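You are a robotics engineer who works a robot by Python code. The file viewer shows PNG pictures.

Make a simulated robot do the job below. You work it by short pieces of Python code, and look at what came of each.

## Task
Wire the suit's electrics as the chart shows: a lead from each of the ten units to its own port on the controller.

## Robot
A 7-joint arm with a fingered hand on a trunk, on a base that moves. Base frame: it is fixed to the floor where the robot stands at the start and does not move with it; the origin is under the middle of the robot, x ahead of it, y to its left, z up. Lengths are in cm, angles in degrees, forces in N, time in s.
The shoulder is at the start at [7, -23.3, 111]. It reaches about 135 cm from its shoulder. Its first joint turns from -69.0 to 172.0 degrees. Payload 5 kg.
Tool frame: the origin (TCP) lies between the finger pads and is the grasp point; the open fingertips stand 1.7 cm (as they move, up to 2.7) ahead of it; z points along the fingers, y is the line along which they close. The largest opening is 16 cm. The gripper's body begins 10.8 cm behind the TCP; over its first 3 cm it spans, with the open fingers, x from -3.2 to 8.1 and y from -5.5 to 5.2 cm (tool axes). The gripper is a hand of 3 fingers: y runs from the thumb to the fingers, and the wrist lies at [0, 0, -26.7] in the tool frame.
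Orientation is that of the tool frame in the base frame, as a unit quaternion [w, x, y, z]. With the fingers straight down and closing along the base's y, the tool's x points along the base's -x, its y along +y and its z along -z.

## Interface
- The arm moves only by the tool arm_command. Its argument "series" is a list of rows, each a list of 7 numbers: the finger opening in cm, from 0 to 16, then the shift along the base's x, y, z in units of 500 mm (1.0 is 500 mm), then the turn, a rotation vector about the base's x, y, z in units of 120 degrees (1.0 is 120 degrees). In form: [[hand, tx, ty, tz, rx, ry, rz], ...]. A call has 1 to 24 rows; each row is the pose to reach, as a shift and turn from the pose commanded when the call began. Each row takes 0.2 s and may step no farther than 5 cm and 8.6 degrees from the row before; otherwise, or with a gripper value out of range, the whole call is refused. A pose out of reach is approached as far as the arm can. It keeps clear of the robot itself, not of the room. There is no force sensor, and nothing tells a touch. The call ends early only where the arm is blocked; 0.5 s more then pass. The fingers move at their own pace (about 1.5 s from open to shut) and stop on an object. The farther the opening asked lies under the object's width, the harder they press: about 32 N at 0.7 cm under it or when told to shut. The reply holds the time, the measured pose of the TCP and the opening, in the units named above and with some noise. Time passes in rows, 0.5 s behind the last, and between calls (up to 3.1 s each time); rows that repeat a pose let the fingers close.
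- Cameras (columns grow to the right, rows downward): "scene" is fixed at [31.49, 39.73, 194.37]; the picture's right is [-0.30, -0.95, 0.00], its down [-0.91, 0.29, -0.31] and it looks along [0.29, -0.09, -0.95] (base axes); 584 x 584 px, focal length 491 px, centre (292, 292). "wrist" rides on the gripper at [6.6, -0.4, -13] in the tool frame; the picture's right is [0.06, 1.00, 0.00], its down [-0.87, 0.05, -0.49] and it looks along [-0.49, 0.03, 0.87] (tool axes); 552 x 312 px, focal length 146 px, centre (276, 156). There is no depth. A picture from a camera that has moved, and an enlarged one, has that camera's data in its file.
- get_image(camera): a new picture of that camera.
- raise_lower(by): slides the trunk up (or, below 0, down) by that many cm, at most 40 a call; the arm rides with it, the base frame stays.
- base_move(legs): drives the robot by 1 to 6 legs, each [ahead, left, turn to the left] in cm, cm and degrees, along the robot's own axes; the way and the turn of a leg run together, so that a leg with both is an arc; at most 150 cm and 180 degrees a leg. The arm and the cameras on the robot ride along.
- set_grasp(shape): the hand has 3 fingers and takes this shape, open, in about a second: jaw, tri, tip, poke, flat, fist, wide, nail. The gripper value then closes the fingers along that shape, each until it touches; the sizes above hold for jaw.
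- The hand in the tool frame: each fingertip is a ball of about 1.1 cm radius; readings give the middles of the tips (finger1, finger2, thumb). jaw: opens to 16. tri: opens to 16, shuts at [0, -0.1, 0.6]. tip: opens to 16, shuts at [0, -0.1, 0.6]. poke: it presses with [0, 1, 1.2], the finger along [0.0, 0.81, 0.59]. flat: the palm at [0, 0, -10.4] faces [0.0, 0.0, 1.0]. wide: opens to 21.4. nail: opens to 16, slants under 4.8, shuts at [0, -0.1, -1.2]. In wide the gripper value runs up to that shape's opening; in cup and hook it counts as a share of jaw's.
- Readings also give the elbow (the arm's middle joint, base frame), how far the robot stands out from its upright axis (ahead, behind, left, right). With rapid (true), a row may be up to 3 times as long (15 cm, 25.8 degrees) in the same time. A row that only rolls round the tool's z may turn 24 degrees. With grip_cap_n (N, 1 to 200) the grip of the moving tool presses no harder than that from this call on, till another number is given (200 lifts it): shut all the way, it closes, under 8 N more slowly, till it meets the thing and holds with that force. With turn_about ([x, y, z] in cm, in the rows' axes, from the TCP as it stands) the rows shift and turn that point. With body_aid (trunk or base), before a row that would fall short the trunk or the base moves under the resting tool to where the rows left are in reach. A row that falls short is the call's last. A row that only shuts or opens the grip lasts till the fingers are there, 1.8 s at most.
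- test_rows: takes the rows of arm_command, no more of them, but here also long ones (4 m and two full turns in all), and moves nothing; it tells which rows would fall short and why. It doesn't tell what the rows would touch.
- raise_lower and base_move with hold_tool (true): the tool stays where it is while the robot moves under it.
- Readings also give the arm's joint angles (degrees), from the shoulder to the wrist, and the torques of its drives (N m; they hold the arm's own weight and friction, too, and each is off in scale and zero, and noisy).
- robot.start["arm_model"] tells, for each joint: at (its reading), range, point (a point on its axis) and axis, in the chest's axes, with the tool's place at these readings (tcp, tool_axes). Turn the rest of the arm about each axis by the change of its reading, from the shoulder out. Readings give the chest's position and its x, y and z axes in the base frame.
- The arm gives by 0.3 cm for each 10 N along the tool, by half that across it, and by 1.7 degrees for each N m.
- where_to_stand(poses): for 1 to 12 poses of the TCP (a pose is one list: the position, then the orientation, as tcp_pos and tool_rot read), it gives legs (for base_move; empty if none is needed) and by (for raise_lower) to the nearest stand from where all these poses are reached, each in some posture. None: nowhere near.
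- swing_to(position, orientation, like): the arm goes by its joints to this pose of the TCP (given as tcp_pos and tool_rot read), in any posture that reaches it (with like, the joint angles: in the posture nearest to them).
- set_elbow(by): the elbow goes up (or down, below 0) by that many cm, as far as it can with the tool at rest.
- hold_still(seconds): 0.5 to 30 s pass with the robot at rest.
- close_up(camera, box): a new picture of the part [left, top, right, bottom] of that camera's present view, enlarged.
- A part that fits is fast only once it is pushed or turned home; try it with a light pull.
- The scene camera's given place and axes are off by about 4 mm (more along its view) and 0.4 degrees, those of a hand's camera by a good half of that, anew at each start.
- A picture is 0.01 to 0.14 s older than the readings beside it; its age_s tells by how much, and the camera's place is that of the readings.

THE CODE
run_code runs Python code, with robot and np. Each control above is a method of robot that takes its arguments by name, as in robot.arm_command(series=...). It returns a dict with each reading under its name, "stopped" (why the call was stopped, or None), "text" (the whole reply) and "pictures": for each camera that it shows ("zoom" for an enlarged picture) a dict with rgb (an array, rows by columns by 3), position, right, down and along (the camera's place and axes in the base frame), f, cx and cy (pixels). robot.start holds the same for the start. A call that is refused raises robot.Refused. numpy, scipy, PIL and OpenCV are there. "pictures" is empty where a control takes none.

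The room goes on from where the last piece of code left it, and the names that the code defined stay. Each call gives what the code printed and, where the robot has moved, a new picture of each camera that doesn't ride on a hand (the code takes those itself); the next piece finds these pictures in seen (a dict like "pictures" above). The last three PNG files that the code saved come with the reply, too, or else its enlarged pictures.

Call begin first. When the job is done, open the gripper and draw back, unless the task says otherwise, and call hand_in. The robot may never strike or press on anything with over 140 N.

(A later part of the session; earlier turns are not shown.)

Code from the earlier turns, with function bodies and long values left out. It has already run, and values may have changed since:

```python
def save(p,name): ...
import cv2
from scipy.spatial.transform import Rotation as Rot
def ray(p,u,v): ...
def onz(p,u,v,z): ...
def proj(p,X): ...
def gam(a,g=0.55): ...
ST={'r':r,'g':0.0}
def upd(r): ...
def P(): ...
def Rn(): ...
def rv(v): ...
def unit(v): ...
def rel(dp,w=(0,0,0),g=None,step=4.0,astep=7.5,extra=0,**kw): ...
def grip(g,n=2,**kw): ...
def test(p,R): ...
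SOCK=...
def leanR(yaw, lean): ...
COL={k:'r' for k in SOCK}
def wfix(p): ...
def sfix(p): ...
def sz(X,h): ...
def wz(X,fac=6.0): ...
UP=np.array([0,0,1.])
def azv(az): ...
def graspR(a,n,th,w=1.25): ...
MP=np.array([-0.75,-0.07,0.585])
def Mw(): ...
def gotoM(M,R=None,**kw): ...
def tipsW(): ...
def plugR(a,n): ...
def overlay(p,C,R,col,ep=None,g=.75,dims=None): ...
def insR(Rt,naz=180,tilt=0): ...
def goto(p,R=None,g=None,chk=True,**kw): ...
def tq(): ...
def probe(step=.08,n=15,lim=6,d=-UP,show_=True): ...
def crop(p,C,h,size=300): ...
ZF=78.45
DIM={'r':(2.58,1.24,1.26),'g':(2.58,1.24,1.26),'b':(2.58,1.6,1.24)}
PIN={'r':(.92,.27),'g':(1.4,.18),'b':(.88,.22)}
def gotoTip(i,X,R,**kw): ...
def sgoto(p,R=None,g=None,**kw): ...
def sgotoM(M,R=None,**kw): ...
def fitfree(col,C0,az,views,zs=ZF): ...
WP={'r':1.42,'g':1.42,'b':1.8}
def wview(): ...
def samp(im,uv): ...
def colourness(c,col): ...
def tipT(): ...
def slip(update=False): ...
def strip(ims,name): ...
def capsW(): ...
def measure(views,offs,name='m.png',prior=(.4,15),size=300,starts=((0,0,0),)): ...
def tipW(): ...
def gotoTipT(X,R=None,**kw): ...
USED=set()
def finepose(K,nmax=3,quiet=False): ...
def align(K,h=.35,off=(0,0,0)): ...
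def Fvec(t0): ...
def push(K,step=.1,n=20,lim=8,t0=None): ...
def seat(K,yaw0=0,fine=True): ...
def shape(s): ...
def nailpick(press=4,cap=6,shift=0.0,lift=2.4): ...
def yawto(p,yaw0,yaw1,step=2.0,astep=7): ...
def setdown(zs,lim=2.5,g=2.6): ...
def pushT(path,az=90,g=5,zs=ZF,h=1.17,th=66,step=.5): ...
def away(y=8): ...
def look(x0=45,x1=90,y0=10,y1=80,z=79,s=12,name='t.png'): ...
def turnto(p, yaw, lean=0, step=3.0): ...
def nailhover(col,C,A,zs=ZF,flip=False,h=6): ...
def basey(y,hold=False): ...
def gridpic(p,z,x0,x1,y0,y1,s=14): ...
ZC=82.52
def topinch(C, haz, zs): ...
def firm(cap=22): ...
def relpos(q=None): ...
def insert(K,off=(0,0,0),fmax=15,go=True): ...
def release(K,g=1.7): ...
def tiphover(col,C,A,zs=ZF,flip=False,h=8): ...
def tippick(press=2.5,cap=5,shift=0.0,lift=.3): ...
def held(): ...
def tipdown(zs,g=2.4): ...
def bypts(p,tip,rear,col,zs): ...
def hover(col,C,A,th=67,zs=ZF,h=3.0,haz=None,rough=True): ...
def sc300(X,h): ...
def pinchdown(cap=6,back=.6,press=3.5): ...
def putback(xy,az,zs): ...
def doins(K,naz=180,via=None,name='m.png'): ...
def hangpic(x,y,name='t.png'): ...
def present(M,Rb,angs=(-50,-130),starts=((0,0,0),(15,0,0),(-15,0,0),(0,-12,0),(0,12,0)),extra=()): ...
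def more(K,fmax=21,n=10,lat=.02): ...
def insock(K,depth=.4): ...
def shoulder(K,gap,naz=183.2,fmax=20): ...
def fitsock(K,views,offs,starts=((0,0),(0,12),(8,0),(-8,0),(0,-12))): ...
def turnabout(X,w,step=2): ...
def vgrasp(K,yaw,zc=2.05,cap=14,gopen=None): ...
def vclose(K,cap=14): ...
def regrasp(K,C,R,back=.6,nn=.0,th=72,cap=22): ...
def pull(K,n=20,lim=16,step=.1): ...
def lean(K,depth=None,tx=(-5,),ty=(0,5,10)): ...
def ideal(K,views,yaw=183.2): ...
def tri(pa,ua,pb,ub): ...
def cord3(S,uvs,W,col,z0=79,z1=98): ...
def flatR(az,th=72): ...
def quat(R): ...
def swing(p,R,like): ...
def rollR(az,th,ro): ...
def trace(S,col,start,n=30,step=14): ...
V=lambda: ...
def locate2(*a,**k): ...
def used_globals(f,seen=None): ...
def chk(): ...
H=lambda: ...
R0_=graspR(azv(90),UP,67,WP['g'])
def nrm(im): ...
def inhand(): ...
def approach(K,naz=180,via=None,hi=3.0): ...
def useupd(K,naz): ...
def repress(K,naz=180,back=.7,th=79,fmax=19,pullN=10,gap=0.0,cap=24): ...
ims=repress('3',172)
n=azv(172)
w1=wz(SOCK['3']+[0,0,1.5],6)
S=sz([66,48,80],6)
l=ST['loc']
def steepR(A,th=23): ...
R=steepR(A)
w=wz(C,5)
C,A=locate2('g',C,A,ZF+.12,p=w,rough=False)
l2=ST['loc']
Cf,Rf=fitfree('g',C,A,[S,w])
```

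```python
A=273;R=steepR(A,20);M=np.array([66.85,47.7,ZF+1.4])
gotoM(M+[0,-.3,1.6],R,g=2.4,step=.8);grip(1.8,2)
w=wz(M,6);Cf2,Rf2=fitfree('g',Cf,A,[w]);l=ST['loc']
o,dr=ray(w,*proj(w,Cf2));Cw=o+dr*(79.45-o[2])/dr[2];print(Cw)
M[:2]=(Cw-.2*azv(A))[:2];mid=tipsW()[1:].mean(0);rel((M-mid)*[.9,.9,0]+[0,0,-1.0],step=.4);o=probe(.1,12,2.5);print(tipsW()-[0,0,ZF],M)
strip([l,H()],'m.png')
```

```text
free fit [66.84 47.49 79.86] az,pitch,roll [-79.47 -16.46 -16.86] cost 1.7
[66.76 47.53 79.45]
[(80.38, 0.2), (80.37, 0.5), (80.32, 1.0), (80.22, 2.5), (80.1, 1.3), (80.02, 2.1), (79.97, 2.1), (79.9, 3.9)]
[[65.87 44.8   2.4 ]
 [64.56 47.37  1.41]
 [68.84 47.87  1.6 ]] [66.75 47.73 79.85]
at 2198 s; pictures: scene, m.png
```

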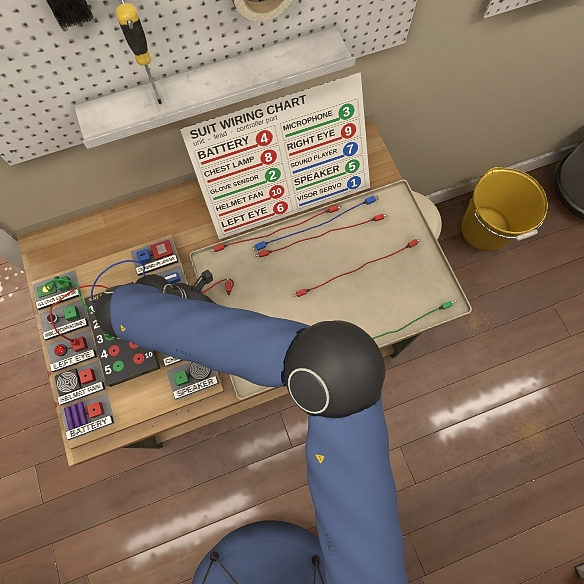

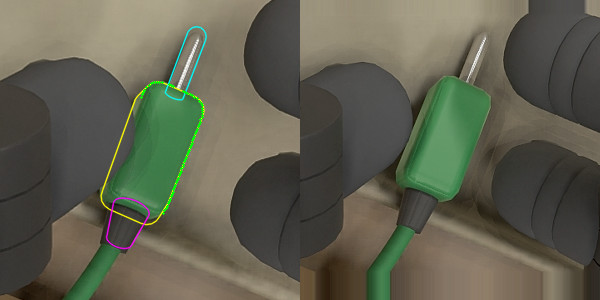

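```python
rel([0,0,-.1]);grip(0,5,grip_cap_n=5);a=H();print(ST['r']['fingertips'],tipsW()-[0,0,ZF])
rel([0,.3,1.5],step=.4);grip(0,2,grip_cap_n=8);b=H();print(ST['r']['fingertips'])
rel([-.5,1.5,3],step=.7);c=H();print(ST['r']['fingertips']);strip([a,b,c],'m.png')
```

```text
[[1.51, 0.41, 0.48], [-1.46, 1.59, 0.59], [0.02, -1.25, 0.36]] [[67.36 45.56  2.23]
 [64.99 47.51  1.34]
 [68.19 47.55  1.66]]
[[1.46, 0.48, 0.54], [-1.53, 1.68, 0.61], [0.02, -1.25, 0.36]]
[[1.46, 0.48, 0.54], [-1.52, 1.69, 0.71], [0.02, -1.25, 0.36]]
at 2203 s; pictures: scene, m.png
```

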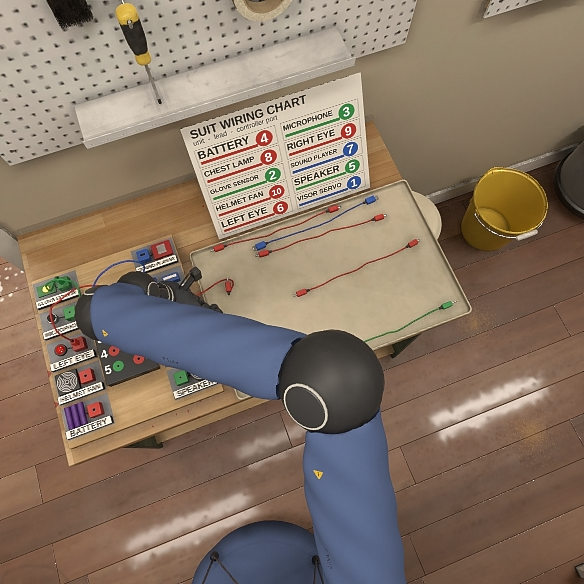

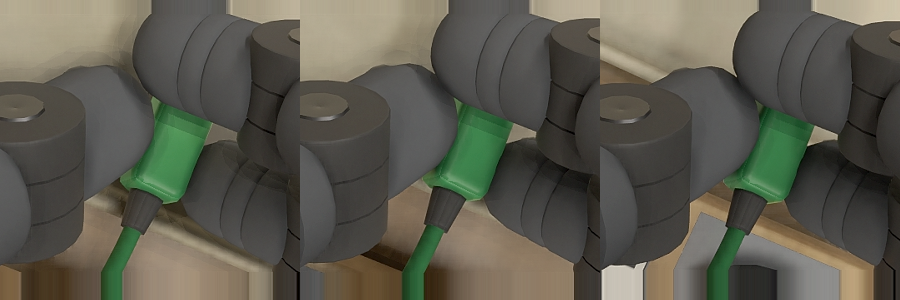

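```python
ims=[]
for M_,A_,th_ in (([61,52,88],225,22),([58.5,58,88.5],175,25),([58.5,65,88],130,32),([60.8,70,86],98,40)):
    sgotoM(M_,graspR(azv(A_),UP,th_,1.42),step=1,astep=5);ims.append(H())
strip(ims,'m.png');print(ST['r']['fingertips'],ST['r']['joint angles']);save(robot.get_image(camera='wrist')['pictures']['wrist'],'w.png')
```

```text
[[1.46, 0.48, 0.54], [-1.5, 1.7, 0.61], [0.02, -1.25, 0.36]] [101.2, 34.1, -91.8, 103.8, -52.8, 23.6, 138.8]
at 2213 s; pictures: scene, m.png, w.png
```

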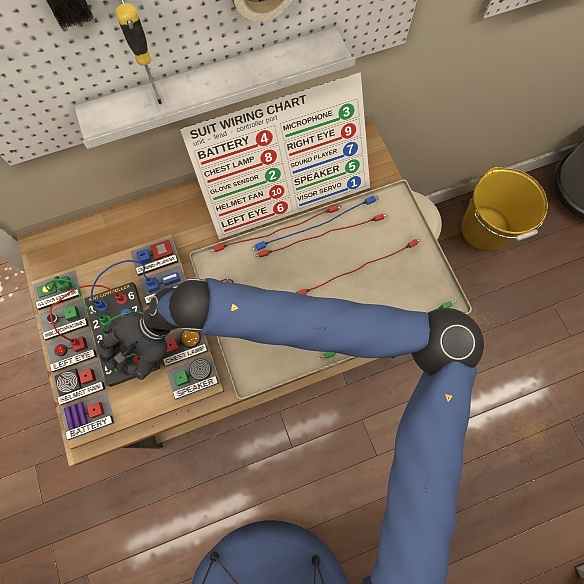

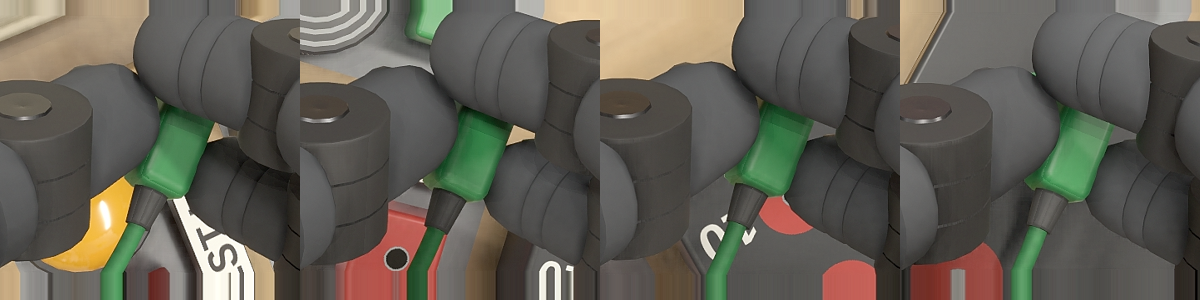

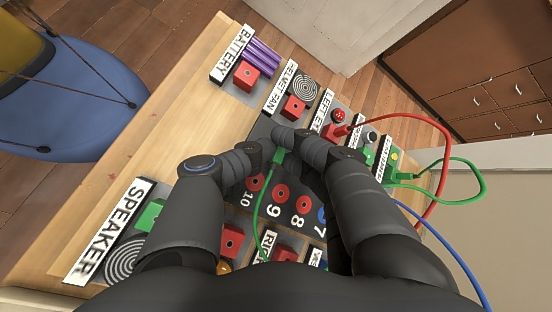

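```python
def tilt(az,zs,n=3,col='g'):
    rel([0,0,zs+1.75-Mw()[2]],step=.6);o=probe(.1,10,2.0,show_=False);print(o[-2:],tipsW()[1:,2]);grip(0,2,grip_cap_n=4)
    Rt_=graspR(azv(az),UP,67,WP[col]);w_=Rot.from_matrix(Rt_@Rn().T).as_rotvec(degrees=True);ims=[]
    for i in range(n):
        mid=tipsW()[1:].mean(0);rel([0,0,.08]);turnabout(mid,w_/n,step=2.5);o=probe(.07,6,2.0,show_=False)
        print(i,o[-2:],tipsW()[1:,2],ST['r']['fingertips'][1:]);ims.append(H())
    return ims
ims=tilt(98,ZC);strip(ims,'m.png');save(robot.get_image(camera='wrist')['pictures']['wrist'],'w.png')
```

```text
[(83.65, 1.6), (83.64, 2.3)] [83.73 83.89]
0 [(83.69, 1.8), (83.69, 2.9)] [83.8  83.95] [[-1.52, 1.74, 0.6], [0.09, -1.25, 0.41]]
1 [(83.55, 2.5)] [83.72 83.82] [[-1.43, 1.8, 0.65], [0.09, -1.25, 0.41]]
2 [(83.46, 0.9), (83.45, 3.6)] [83.63 83.73] [[-1.43, 1.8, 0.65], [0.09, -1.25, 0.41]]
at 2228 s; pictures: scene, m.png, w.png
```

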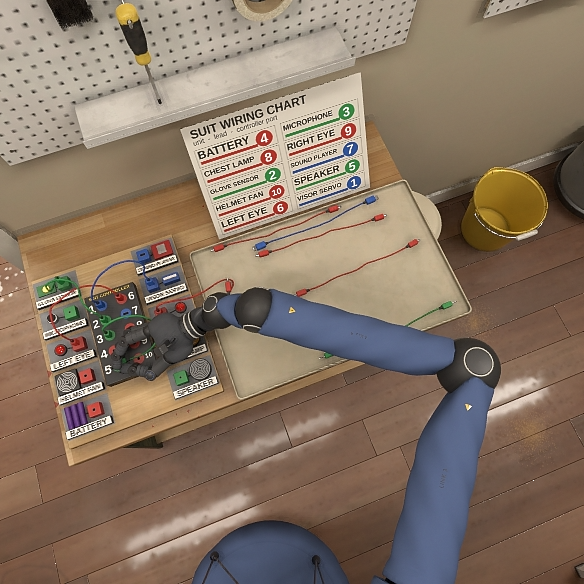

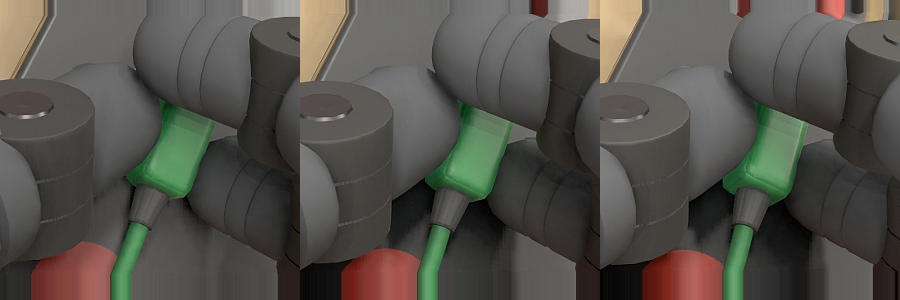

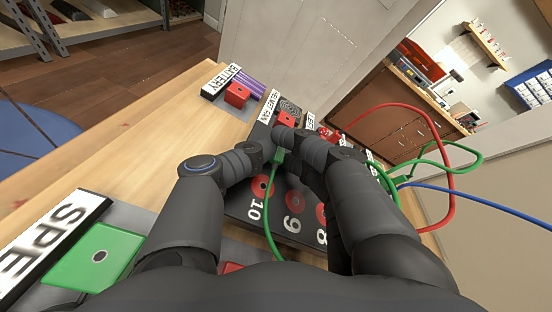

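```python
grip(1.3,3);upd(robot.hold_still(seconds=.8));a=H()
w=wz(Mw(),6);C,A=locate2('g',Mw()+.3*azv(98)-[0,0,.4],98,ZC,p=w,rough=False,rolls=(0,));mid=tipsW()[1:].mean(0);print(mid,(mid-C)@azv(A),(mid-C)@azv(A-90))
strip([a,ST['loc']],'m.png')
```

```text
plug g [61.25 70.79 83.16] az 102.1 roll 1 err 0.039
[61.13 70.2  83.77] -0.5523862964874132 -0.23974849725311817
at 2230 s; pictures: scene, m.png
```

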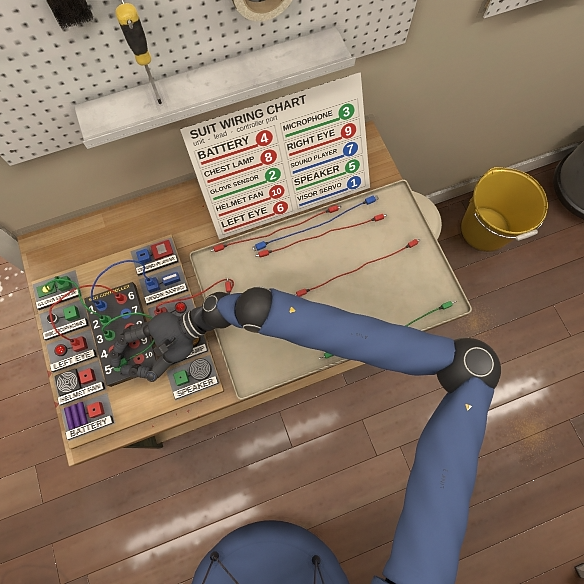

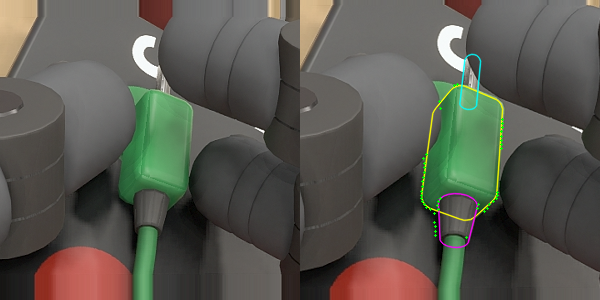

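```python
turnabout(mid,[0,0,6]);rel(-.1*azv(105));o=probe(.08,8,3.5,show_=False);print(o[-2:]);grip(0,4,grip_cap_n=6);a=H();print(ST['r']['fingertips'],tipsW()[1:,2])
aa=azv(105);ST['Ct']=MP+[0,.2,0]+Rn().T@(.6*aa-.4*UP);ST['Rt']=Rn().T@plugR(aa,UP);ST['col']='g'
firm();rel([0,-3,7],step=1.5)
pics=present(np.array([60.5,63.5,94.3]),R0_,angs=(-65,-125));strip([a]+pics,'m.png')
```

```text
[(83.61, 2.0), (83.61, 4.9)]
[[1.49, 0.36, 0.41], [-1.53, 1.5, 0.56], [0.09, -1.32, 0.45]] [83.48 83.68]
held [[1.52, 0.28, 0.46], [-1.58, 1.48, 0.68], [0.04, -1.18, 0.42]]
tip [0.1  0.46 3.62] moved [-0.07  0.13 -0.15] axis [0.39 0.16 0.91] turn [-1. -2. -2.] offs [ 0.01  0.02 -0.01 -0.03  0.    0.  ] sd [0.03 0.02 0.04 2.83 0.45 0.68] 
 in plug frame (a,b,n): G [0.32 0.99 2.34] F [-0.49 -1.47  0.3 ] T [-0.61  1.65  0.57]
at 2247 s; pictures: scene, m.png
```

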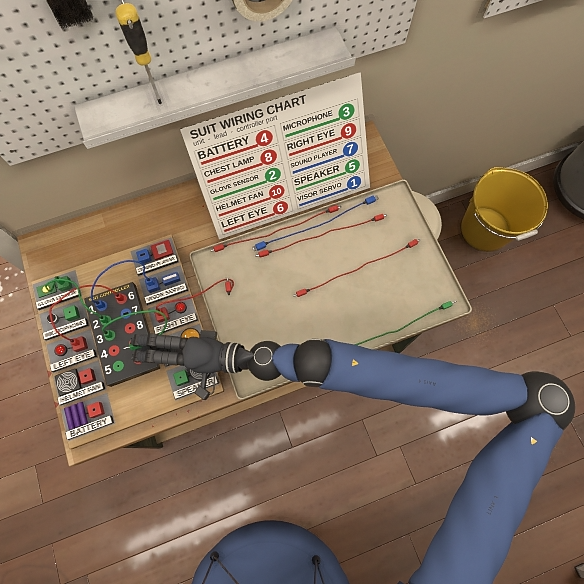

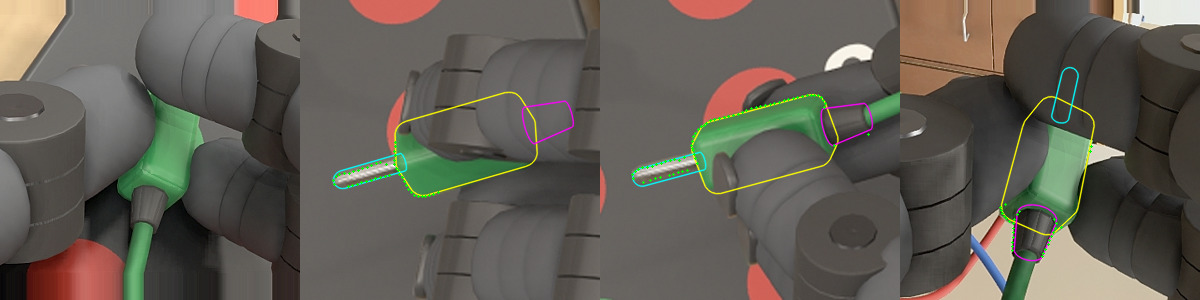

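```python
Ri=insR(ST['Rt'],93)
gotoM([61,68,96],graspR(azv(90),UP,50,1.42),step=2,astep=6)
basey(74,hold=True)
for X_ in ([63,76,95],[70,83.5,96],[76.5,86,91],[77,80.3,81]):print(test(np.array(X_)-Ri@tipT(),Ri)[:90])
```

```text
every row is in reach
fingertips at the last pose, as now bent (base frame): [[61.9, 78.2,
would fall short: row 1 (row 1: the arm would meet the robot's body; short by 0.8 cm and 3
would fall short: row 1 (row 1: joint 5 at its end (1 is at the shoulder); short by 1.8 cm
every row is in reach
fingertips at the last pose, as now bent (base frame): [[75.9, 82.5,
at 2253 s; pictures: scene
```

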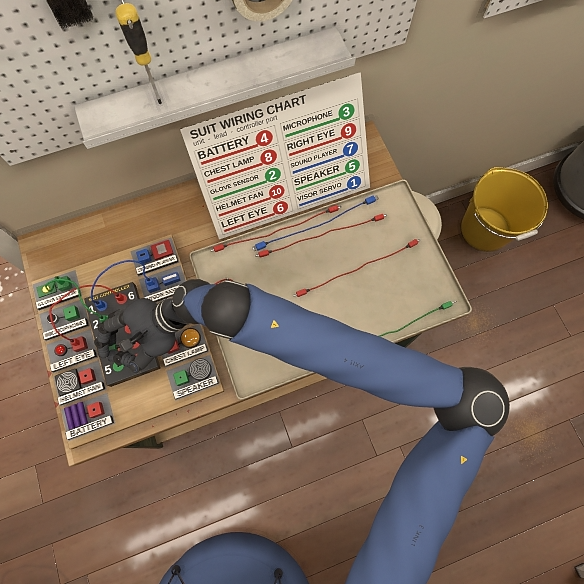

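```python
basey(80,hold=True)
def Rpl(naz,pitch):
    a=np.cos(np.radians(pitch))*azv(naz)-np.sin(np.radians(pitch))*UP;return plugR(a,np.sin(np.radians(pitch))*azv(naz)+np.cos(np.radians(pitch))*UP)@ST['Rt'].T
path=[([63,77,95],95,45),([70,84,95.5],97,55),([76.5,86,90.5],97,70),([77,83.5,86.5],95,90),([77,80.3,85],95,90),([77,80.3,80.6],95,90)]
def testpath(path):
    rows=[]
    for X_,nz,pt in path:
        R=Rpl(nz,pt);p=np.array(X_)-R@tipT();rows.append([ST['g']]+list(map(float,(p-P())/50))+list(map(float,Rot.from_matrix(R@Rn().T).as_rotvec(degrees=True)/120)))
    return robot.test_rows(series=rows)['text'][:400]
print(testpath(path))
```

```text
every row is in reach
fingertips at the last pose, as now bent (base frame): [[75.7, 82.5, 83.2], [78.3, 80.6, 83.9], [75.3, 80.7, 83.9]]
at 2255 s; pictures: scene
```

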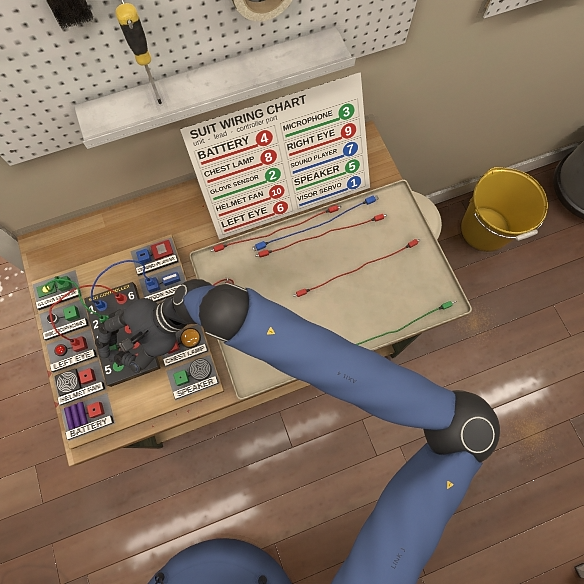

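```python
for X_,nz,pt in path[:3]:gotoTipT(X_,Rpl(nz,pt),step=1.2,astep=5)
d,ims=inhand();strip(ims,'m.png');save(robot.get_image(camera='wrist')['pictures']['wrist'],'w.png');save(sz([74,78,89],11),'t.png');print(ST['r']['joint angles'])
```

```text
in-hand change [0.1 0.1 0.2] tip [-0.    0.02 -0.01]
[126.5, -2.9, -129.3, 64.8, -73.1, 45.5, 118.5]
at 2261 s; pictures: scene, m.png, w.png, t.png
```

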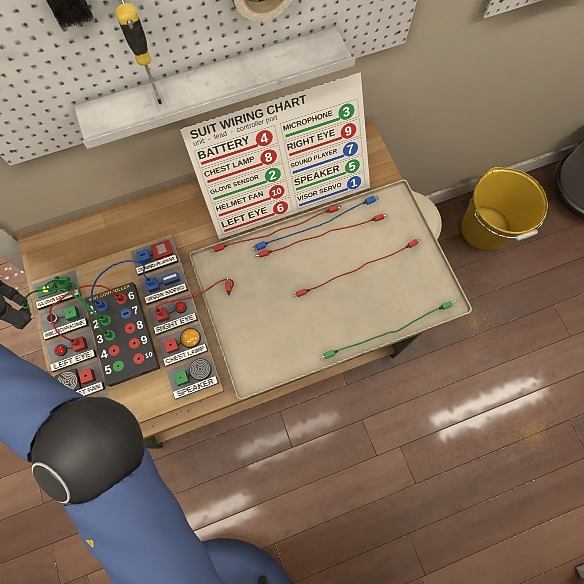

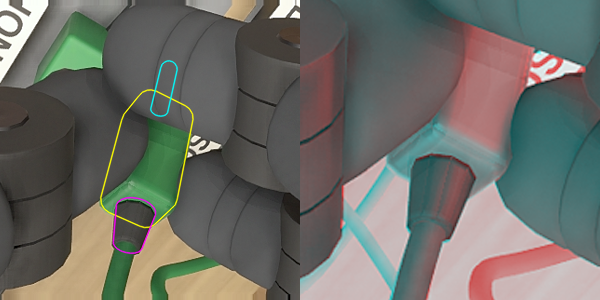

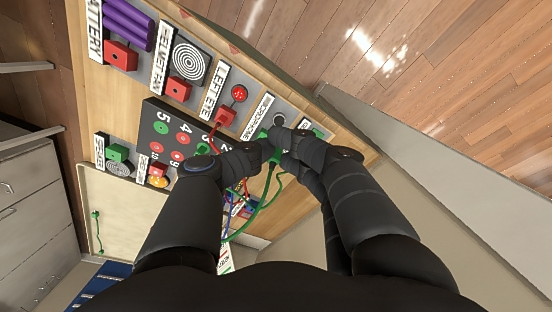

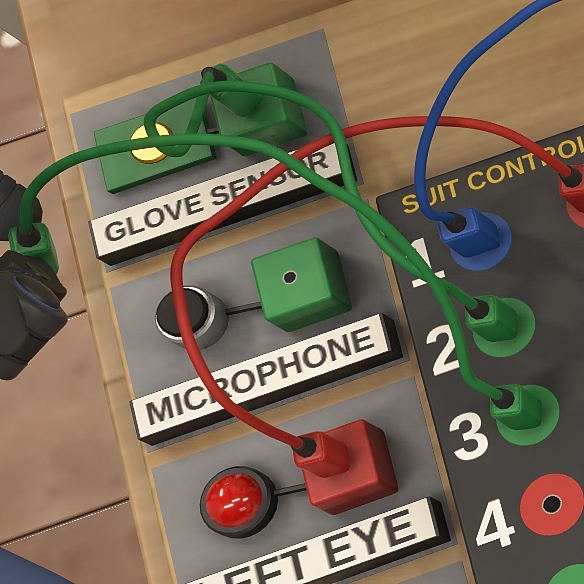

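```python
gotoTipT([77,85,86.5],Rpl(95,88),step=1,astep=4);gotoTipT([77,80.3,84.6],Rpl(95,90),step=.8);gotoTipT(SOCK['mic']+[0,0,1.1],Rpl(95,90),step=.8)
d,ims=inhand();strip(ims,'m.png');save(robot.get_image(camera='wrist')['pictures']['wrist'],'w.png');save(sz([76,79,86],8),'t.png');print(ST['r']['joint angles']);Pa,Ra=finepose('mic')
```

```text
in-hand change [0.6 0.6 2.3] tip [ 0.01  0.14 -0.03]
[123.6, -13.5, -142.1, 62.7, -78.1, 42.1, 117.4]
 fine ['4', 'fan', '9', '5', '10'] [-0.07 -0.04  0.05] cost 2.0
at 2266 s; pictures: scene, m.png, w.png, t.png
```

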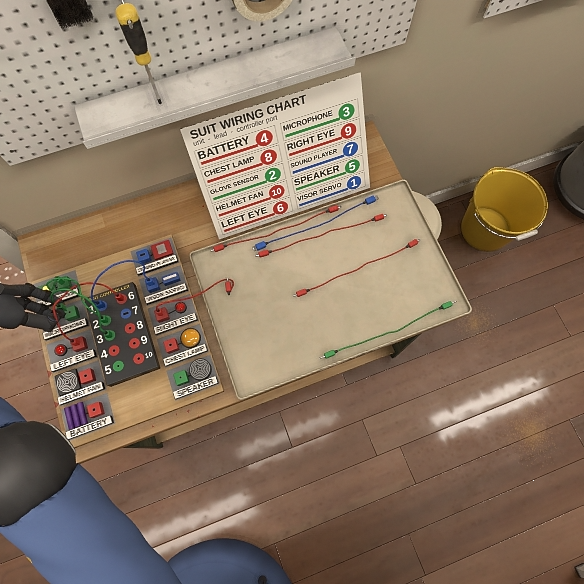

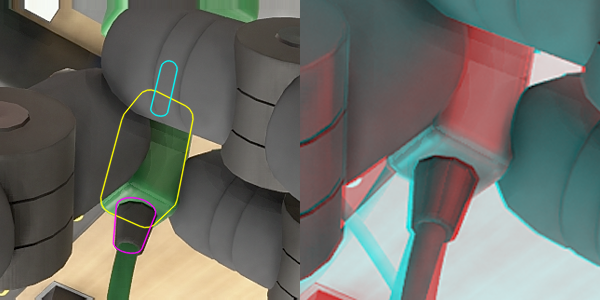

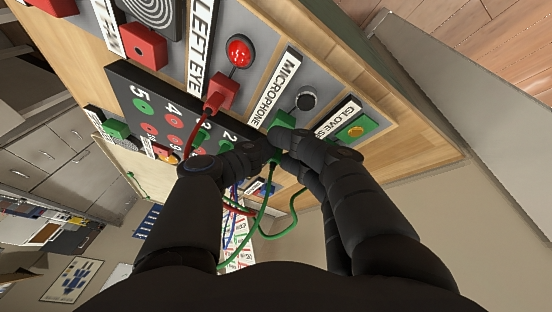

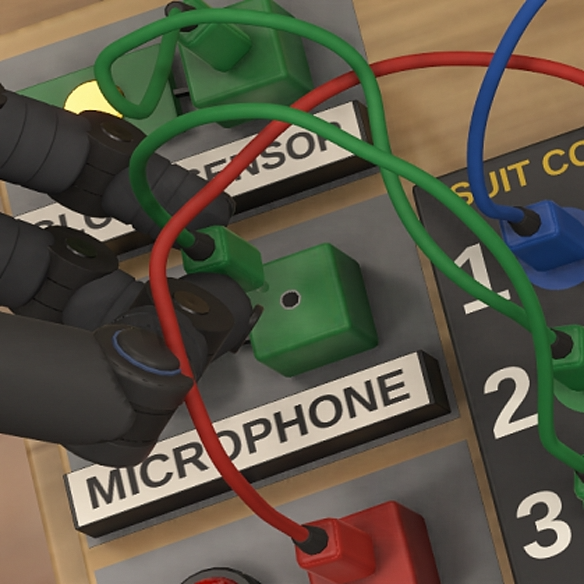

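```python
align('mic');S=sz(SOCK['mic']+[0,0,1],4);q=crop(S,SOCK['mic']+[0,0,.8],1.8,500)
Pa,Ra=finepose('mic',quiet=True);im=overlay(q,Pa+Ra@ST['Ct'],Ra@ST['Rt'],'g');uv=proj(q,SOCK['mic']);cv2.circle(im,(int(uv[0]),int(uv[1])),3,(255,0,0),-1)
strip([gam(q['rgb'],.75),im],'m.png')
```

```text
fine ['4', 'fan', '9', '5', '10'] [-0.07 -0.04  0.05] cost 2.0
 err [ 0.02 -0.2  -0.91]
 fine ['4', 'fan', '9', '5', '10'] [-0.1   0.05  0.06] cost 3.6
 err [-0.1   0.16 -0.01]
at 2267 s; pictures: scene, m.png
```

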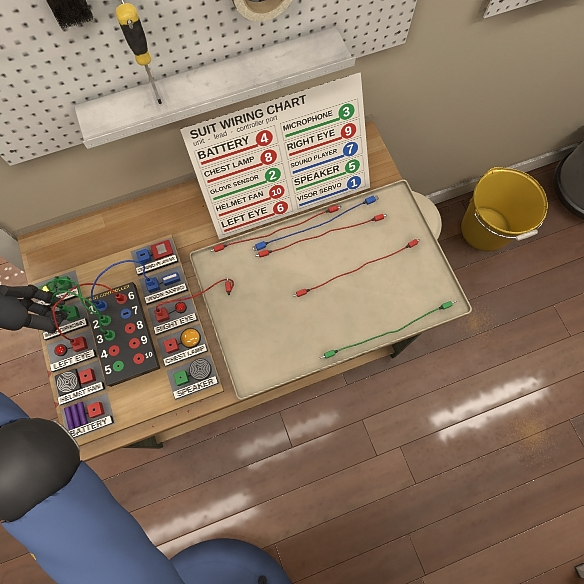

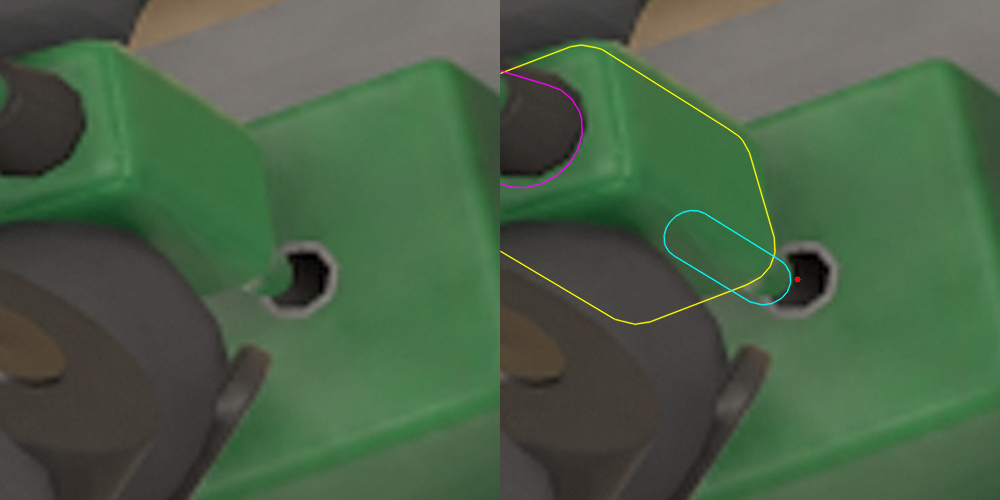

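```python
st=insert('mic',off=(.04,0,0));strip([ST['ins'],cv2.resize(crop(sz(SOCK['mic']+[0,0,1],4),SOCK['mic']+[0,0,.8],2.2,400)['rgb'],(300,300))],'m.png')
```

```text
fine ['4', 'fan', '9', '5', '10'] [-0.04 -0.01  0.06] cost 1.6
 err [ 0.16 -0.06  0.05]
 fine ['4', 'fan', '9', '5', '10'] [-0.07  0.05  0.03] cost 1.6
 err [-0.04  0.01 -0.  ]
-0.14:1 -0.14:1 0.12:-1 0.25:-0 0.30:-0 (s-0.01) 0.34:-0 0.40:2 (s0.00) 0.63:4 0.67:3 (s0.09) 0.87:3 0.91:3 (s0.09) 0.91:3 0.79:6 (s0.11) 1.05:8 1.07:9 (s0.06) 1.16:10 (s0.08) 1.20:12 (s0.14) 1.06:13 (s0.10) 1.51:10 (s0.09) 1.53:10 (s0.08) 1.51:10 (s0.09) 1.54:15 (s0.14) 1.60:16 (s0.16) | home F [-3.4 -0.9 16. ] [[1.45, -0.09, 0.42], [-1.46, 1.41, 0.58], [0.0, -1.08, 0.46]]
at 2279 s; pictures: scene, m.png
```

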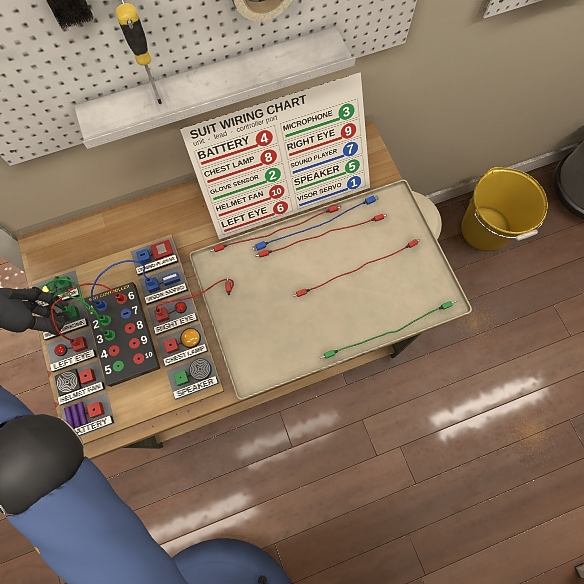

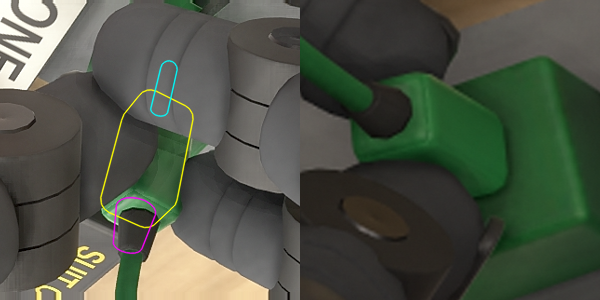

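```python
rel([0,0,.4]);grip(1.7,3);USED.add('mic');p=seat('mic',yaw0=-85)
rel([0,1.0,1.0],step=.6);rel([0,3,1.2],w=[10,0,0],step=.8,astep=3);rel([0,2.5,4],w=[12,0,0],step=1,astep=3);rel([-1,0,9],step=2)
S=sz(SOCK['mic']+[0,0,1.5],6);strip([p,cv2.resize(ideal('mic',[S],95)[0],(300,300))],'m.png');print(P(),ST['r']['joint angles'])
```

```text
seat mic gap -0.01 +- 0.03 xy [0.04 0.01] tilt [-1.1 -0.3]
[75.61 87.92 98.74] [129.1, -3.5, -128.3, 63.7, -72.8, 47.4, 121.7]
at 2288 s; pictures: scene, m.png
```

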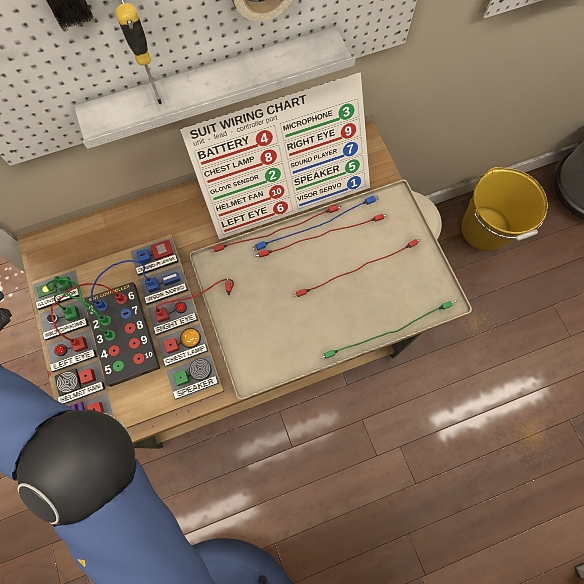

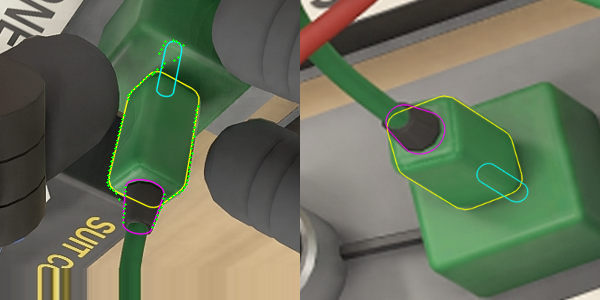

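```python
rel([-8,-3,10],step=3);turnto([58,66,110],180,10,step=4);basey(45)
swing([74,2,100],leanR(250,0),[128,40,-135,92,-70,28,-20]);print(ST['r']['joint angles'])
C,A=tiphover('r',[79.4,0.8],-88)
strip([ST['loc'],cv2.resize(ST['wide']['rgb'],(531,300))],'m.png');print(ST['r']['joint angles'])
```

```text
[136.8, 28.4, -145.9, 71.6, -77.1, 46.4, -41.2]
plug r [79.38  1.01 79.11] az -87.9 roll 3 err 0.034
[124.9, 29.7, -142.1, 66.9, -71.4, 39.7, -62.0]
at 2303 s; pictures: scene, m.png
```

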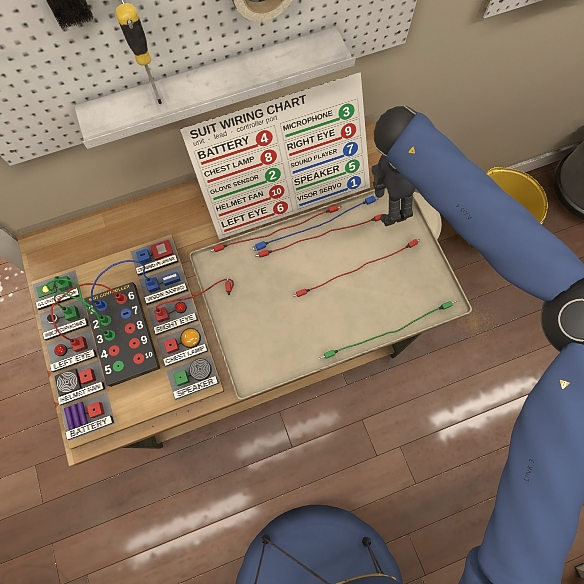

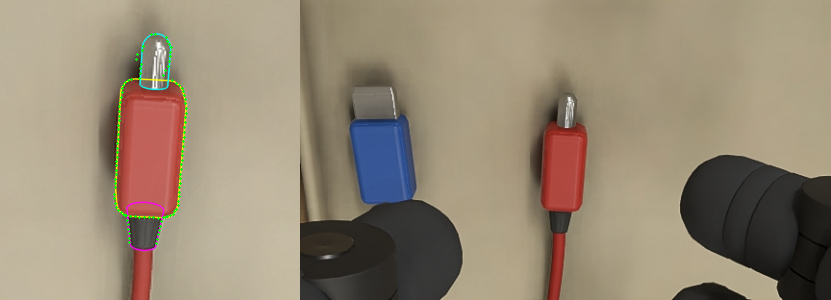

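```python
a=tippick();rel([-2.3,-2.3,0],step=.7);tipdown(ZF)
C,A=nailhover('r',[77.1,-1.3],-90,flip=True)
strip([a,ST['loc'],cv2.resize(ST['wide']['rgb'],(531,300))],'m.png');print(ST['r']['joint angles'])
```

```text
tip [(79.71, 1.1), (79.69, 4.1)] tips over floor [1.2  1.27 1.27] width 0.94 0.87
plug r [77.1  -1.35 79.1 ] az -87.5 roll 1 err 0.023
[122.6, 35.5, -134.3, 70.5, -76.6, 31.9, 118.5]
at 2334 s; pictures: scene, m.png
```

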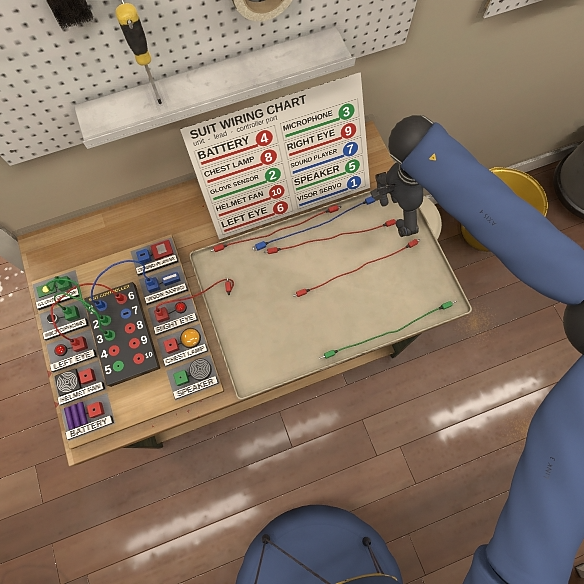

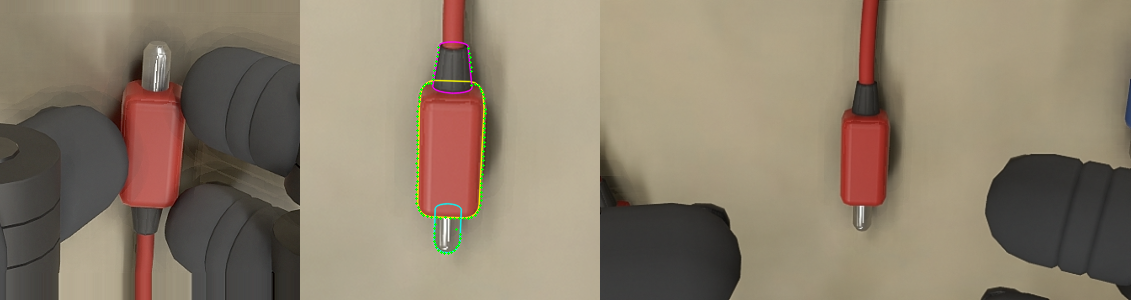

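```python
a=nailpick(press=3);grip(0,2,grip_cap_n=8);rel([-.5,1,6],step=1.5);b=held();strip([a,b],'m.png');print(ST['r']['fingertips'])
assert ST['r']['grip_width']>.7
R=Rn()
for p_ in ([75,4,95],[74,12,103],[73,19,109],[73,22,116]):sgoto(p_,R,step=1.5)
yawto([62,18,116],92.5,180,step=.9,astep=4)
upd(robot.hold_still(seconds=2));save(robot.get_image(camera='wrist')['pictures']['wrist'],'w.png')
```

```text
nail [(77.65, 0.1), (77.62, 3.6)] tips over floor [0.92 0.99 1.05] width 1.11 0.97
[[1.47, 1.39, -1.22], [-1.48, 1.49, -1.2], [-0.04, -1.7, -1.43]]
at 2360 s; pictures: scene, m.png, w.png
```

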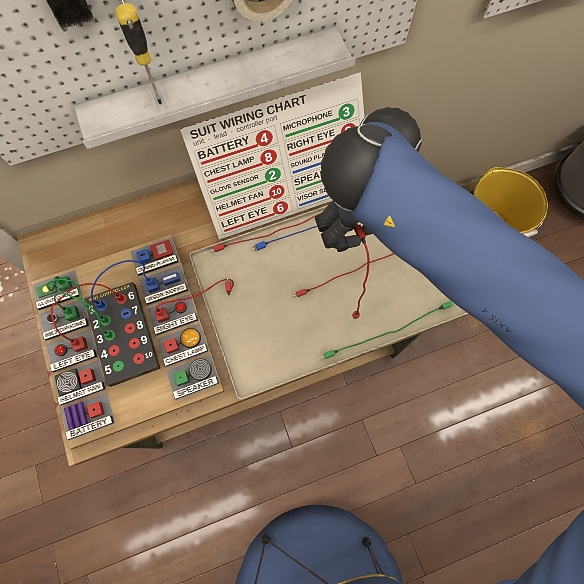

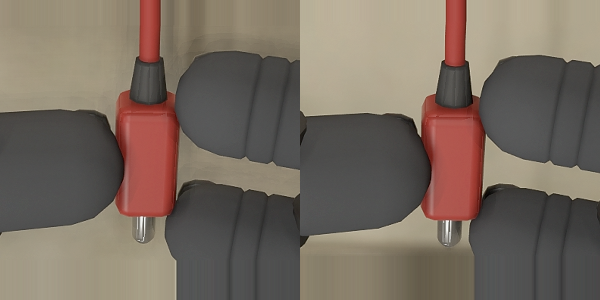

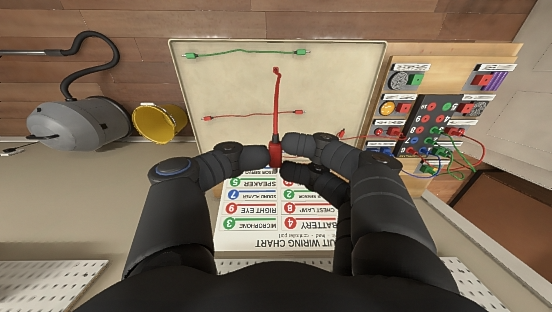

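```python
yawto([58,16.5,113],180,268,step=.7,astep=4);Rq=leanR(268,0);sgoto([58,16.5,109],Rq,step=.7);upd(robot.hold_still(seconds=1.5));hangpic(58,10,'a.png')
for p_ in ([58,19,107],[58.5,25,104.5],[59,33,97],[59.5,39.5,88],[60,42,82]):sgoto(p_,Rq,step=1.1)
a=held();setdown(ZF);rel([0,0,7],step=2);look(42,94,-12,52,z=79,s=12)
```

```text
down [(77.69, 1.6), (77.68, 4.5)] tips z [79.49 79.52 79.61]
at 2391 s; pictures: scene, a.png, t.png
```

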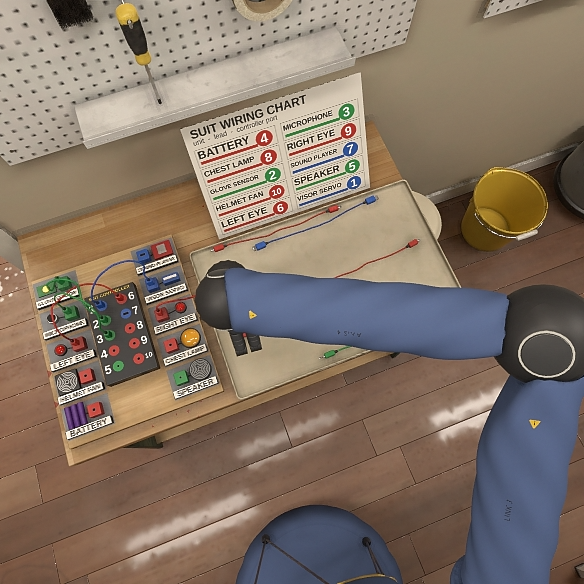

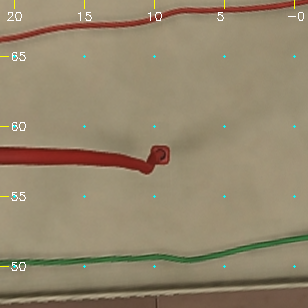

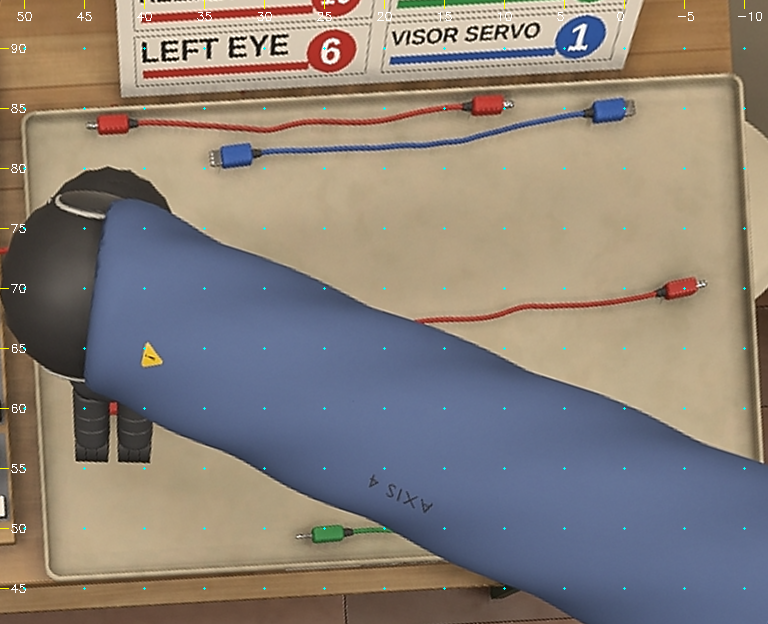

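```python
S=sfix(robot.get_image(camera='scene')['pictures']['scene']);bl=onz(S,224,236,78.3);br=onz(S,369,190,78.3);print(bl,br)
u_=unit(br-bl);o_,d_=ray(S,181,128);t_=((bl-o_)@u_)/(d_@u_);tl=o_+d_*t_;print(tl,np.degrees(np.arctan2(np.linalg.norm((tl-bl)[:2]),tl[2]-bl[2])))
basey(55)
rel([0,0,4]);shape('tip');grip(4,1);turnto([70,25,96],150,0,step=4)
sgotoM([76,31,ZF+10],graspR(azv(82),UP,67,WP['b']),g=3.6,step=3)
w=wz([81,32.5,79.1],5);C,A=locate2('b',[81,32.5],95,ZF,p=w);strip([ST['loc']],'m.png');save(robot.get_image(camera='wrist')['pictures']['wrist'],'w.png');print(ST['r']['joint angles'])
```

```text
[86.78 40.49 78.3 ] [88.03  0.38 78.3 ]
[-83.96  35.2  340.85] 33.049634899614425
plug b [80.9  32.14 79.24] az 97.2 roll -14 err 0.034
[91.4, 58.0, -88.7, 86.9, -36.6, 45.2, 130.7]
at 2405 s; pictures: scene, m.png, w.png
```

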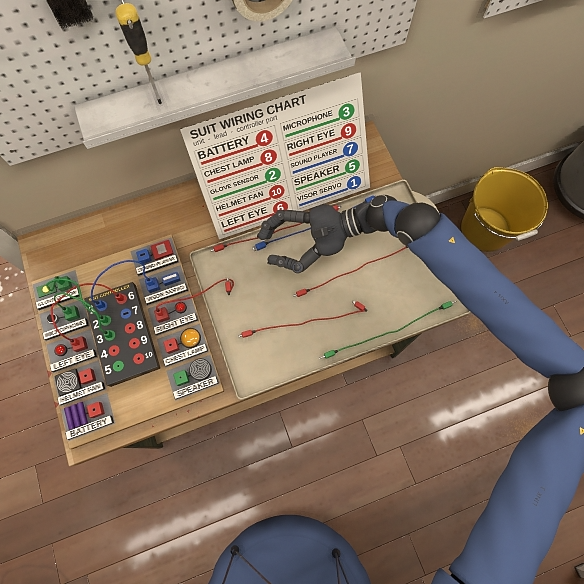

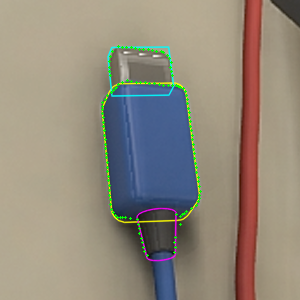

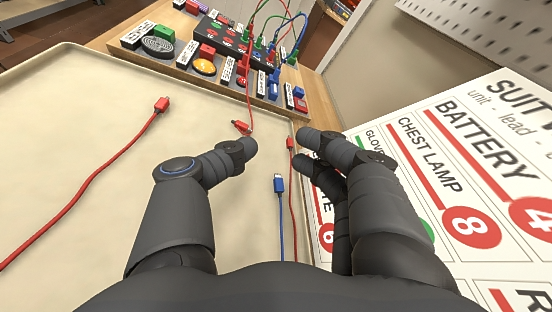

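```python
W=wfix(robot.get_image(camera='wrist')['pictures']['wrist']);S=sfix(robot.get_image(camera='scene')['pictures']['scene'])
tl,e=tri(W,(506,67),S,(181,128));print(tl,e,np.degrees(np.arctan2(tl[0]-bl[0],tl[2]-bl[2])))
Sb=sz([81,32,79],5);C,A=locate2('b',[81,32.3],95,ZF,p=Sb,rolls=(0,));print(onz(Sb,*proj(Sb,[83.2,32,78.7]),78.7));q=crop(Sb,C,4,400)
im=q['rgb'].copy()
for x_ in (82,83,84,85,86):uv=proj(q,[x_,32.3,78.7]);cv2.circle(im,(int(uv[0]),int(uv[1])),2,(255,255,0),-1)
strip([im],'m.png')
```

```text
[101.23  42.59 104.61] 0.2517781464493293 28.766580526122603
plug b [80.91 32.37 79.22] az 96.8 roll -11 err 0.024
[83.2 32.  78.7]
at 2405 s; pictures: m.png
```

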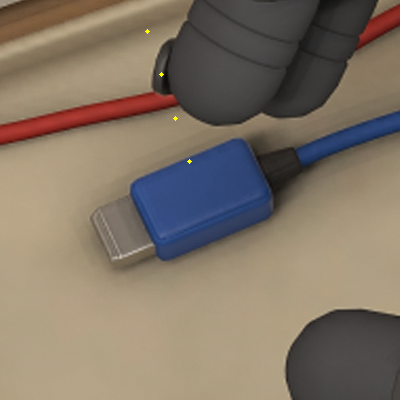

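```python
Rp=graspR(azv(88),UP,67,4.2);p0=np.array([83.15,32.2,ZF+2.8])
gotoTip(1,p0+[0,0,3],Rp,step=2);gotoTip(1,p0,Rp,step=1);e=p0-tipsW()[1];rel(e*.7+[0,0,-1.2],step=.4);print(tipsW()-[0,0,ZF])
V=lambda:gam(crop(wz([80,32.3,79.1],4),[80,32.3,79.1],4.5,300)['rgb'],.75)
ims=[V()]
for i in range(2):rel([-2.2,0,0],step=.35);ims.append(V())
rel([.7,0,0]);rel([0,0,3.5],step=1.2);ims.append(V());strip(ims,'m.png')
```

```text
[[82.52 33.38  4.39]
 [83.05 32.13  1.66]
 [77.04 32.36  1.82]]
at 2414 s; pictures: scene, m.png
```

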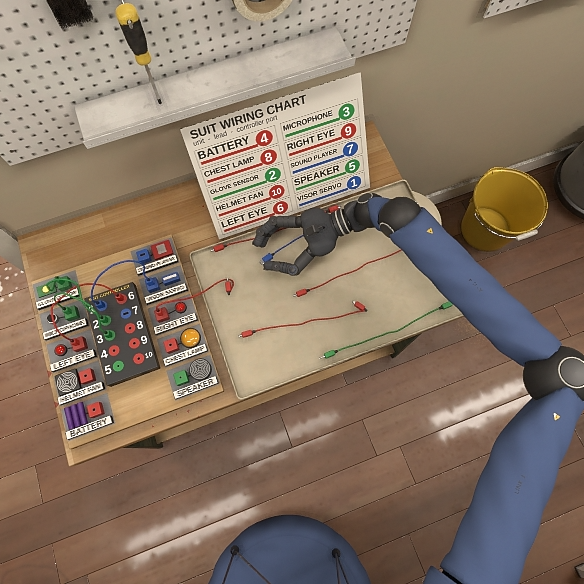

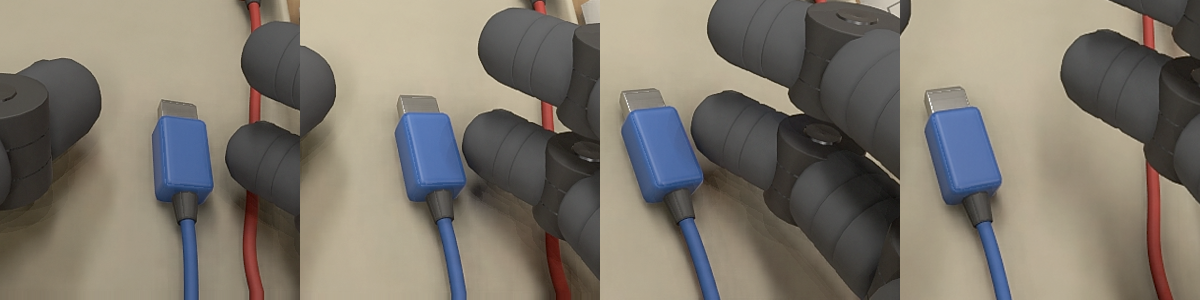

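```python
w=wz([77,32,79.1],5);C,A=locate2('b',[77,32],106,ZF,p=w)
C,A=hover('b',C,A,zs=ZF,rough=False);l2=ST['loc'];print(ST['r']['joint angles'])
pinchdown(back=.5);strip([l2,ST['pre'],H()],'m.png')
```

```text
plug b [77.32 31.53 79.19] az 111.0 roll -9 err 0.032
plug b [77.27 31.42 79.13] az 111.1 roll -5 err 0.039
[102.0, 37.7, -119.8, 58.6, -41.6, 85.4, 101.0]
corr [ 0.02 -0.1 ] floor [(79.69, 2.5), (79.71, 4.9)] M [77.49 31.14 79.55] now [77.56 31.05 79.52] tips z [79.51 79.75] [[1.44, 0.76, 0.5], [-1.53, 1.66, 0.58], [0.06, -1.46, 0.43]]
at 2424 s; pictures: scene, m.png
```

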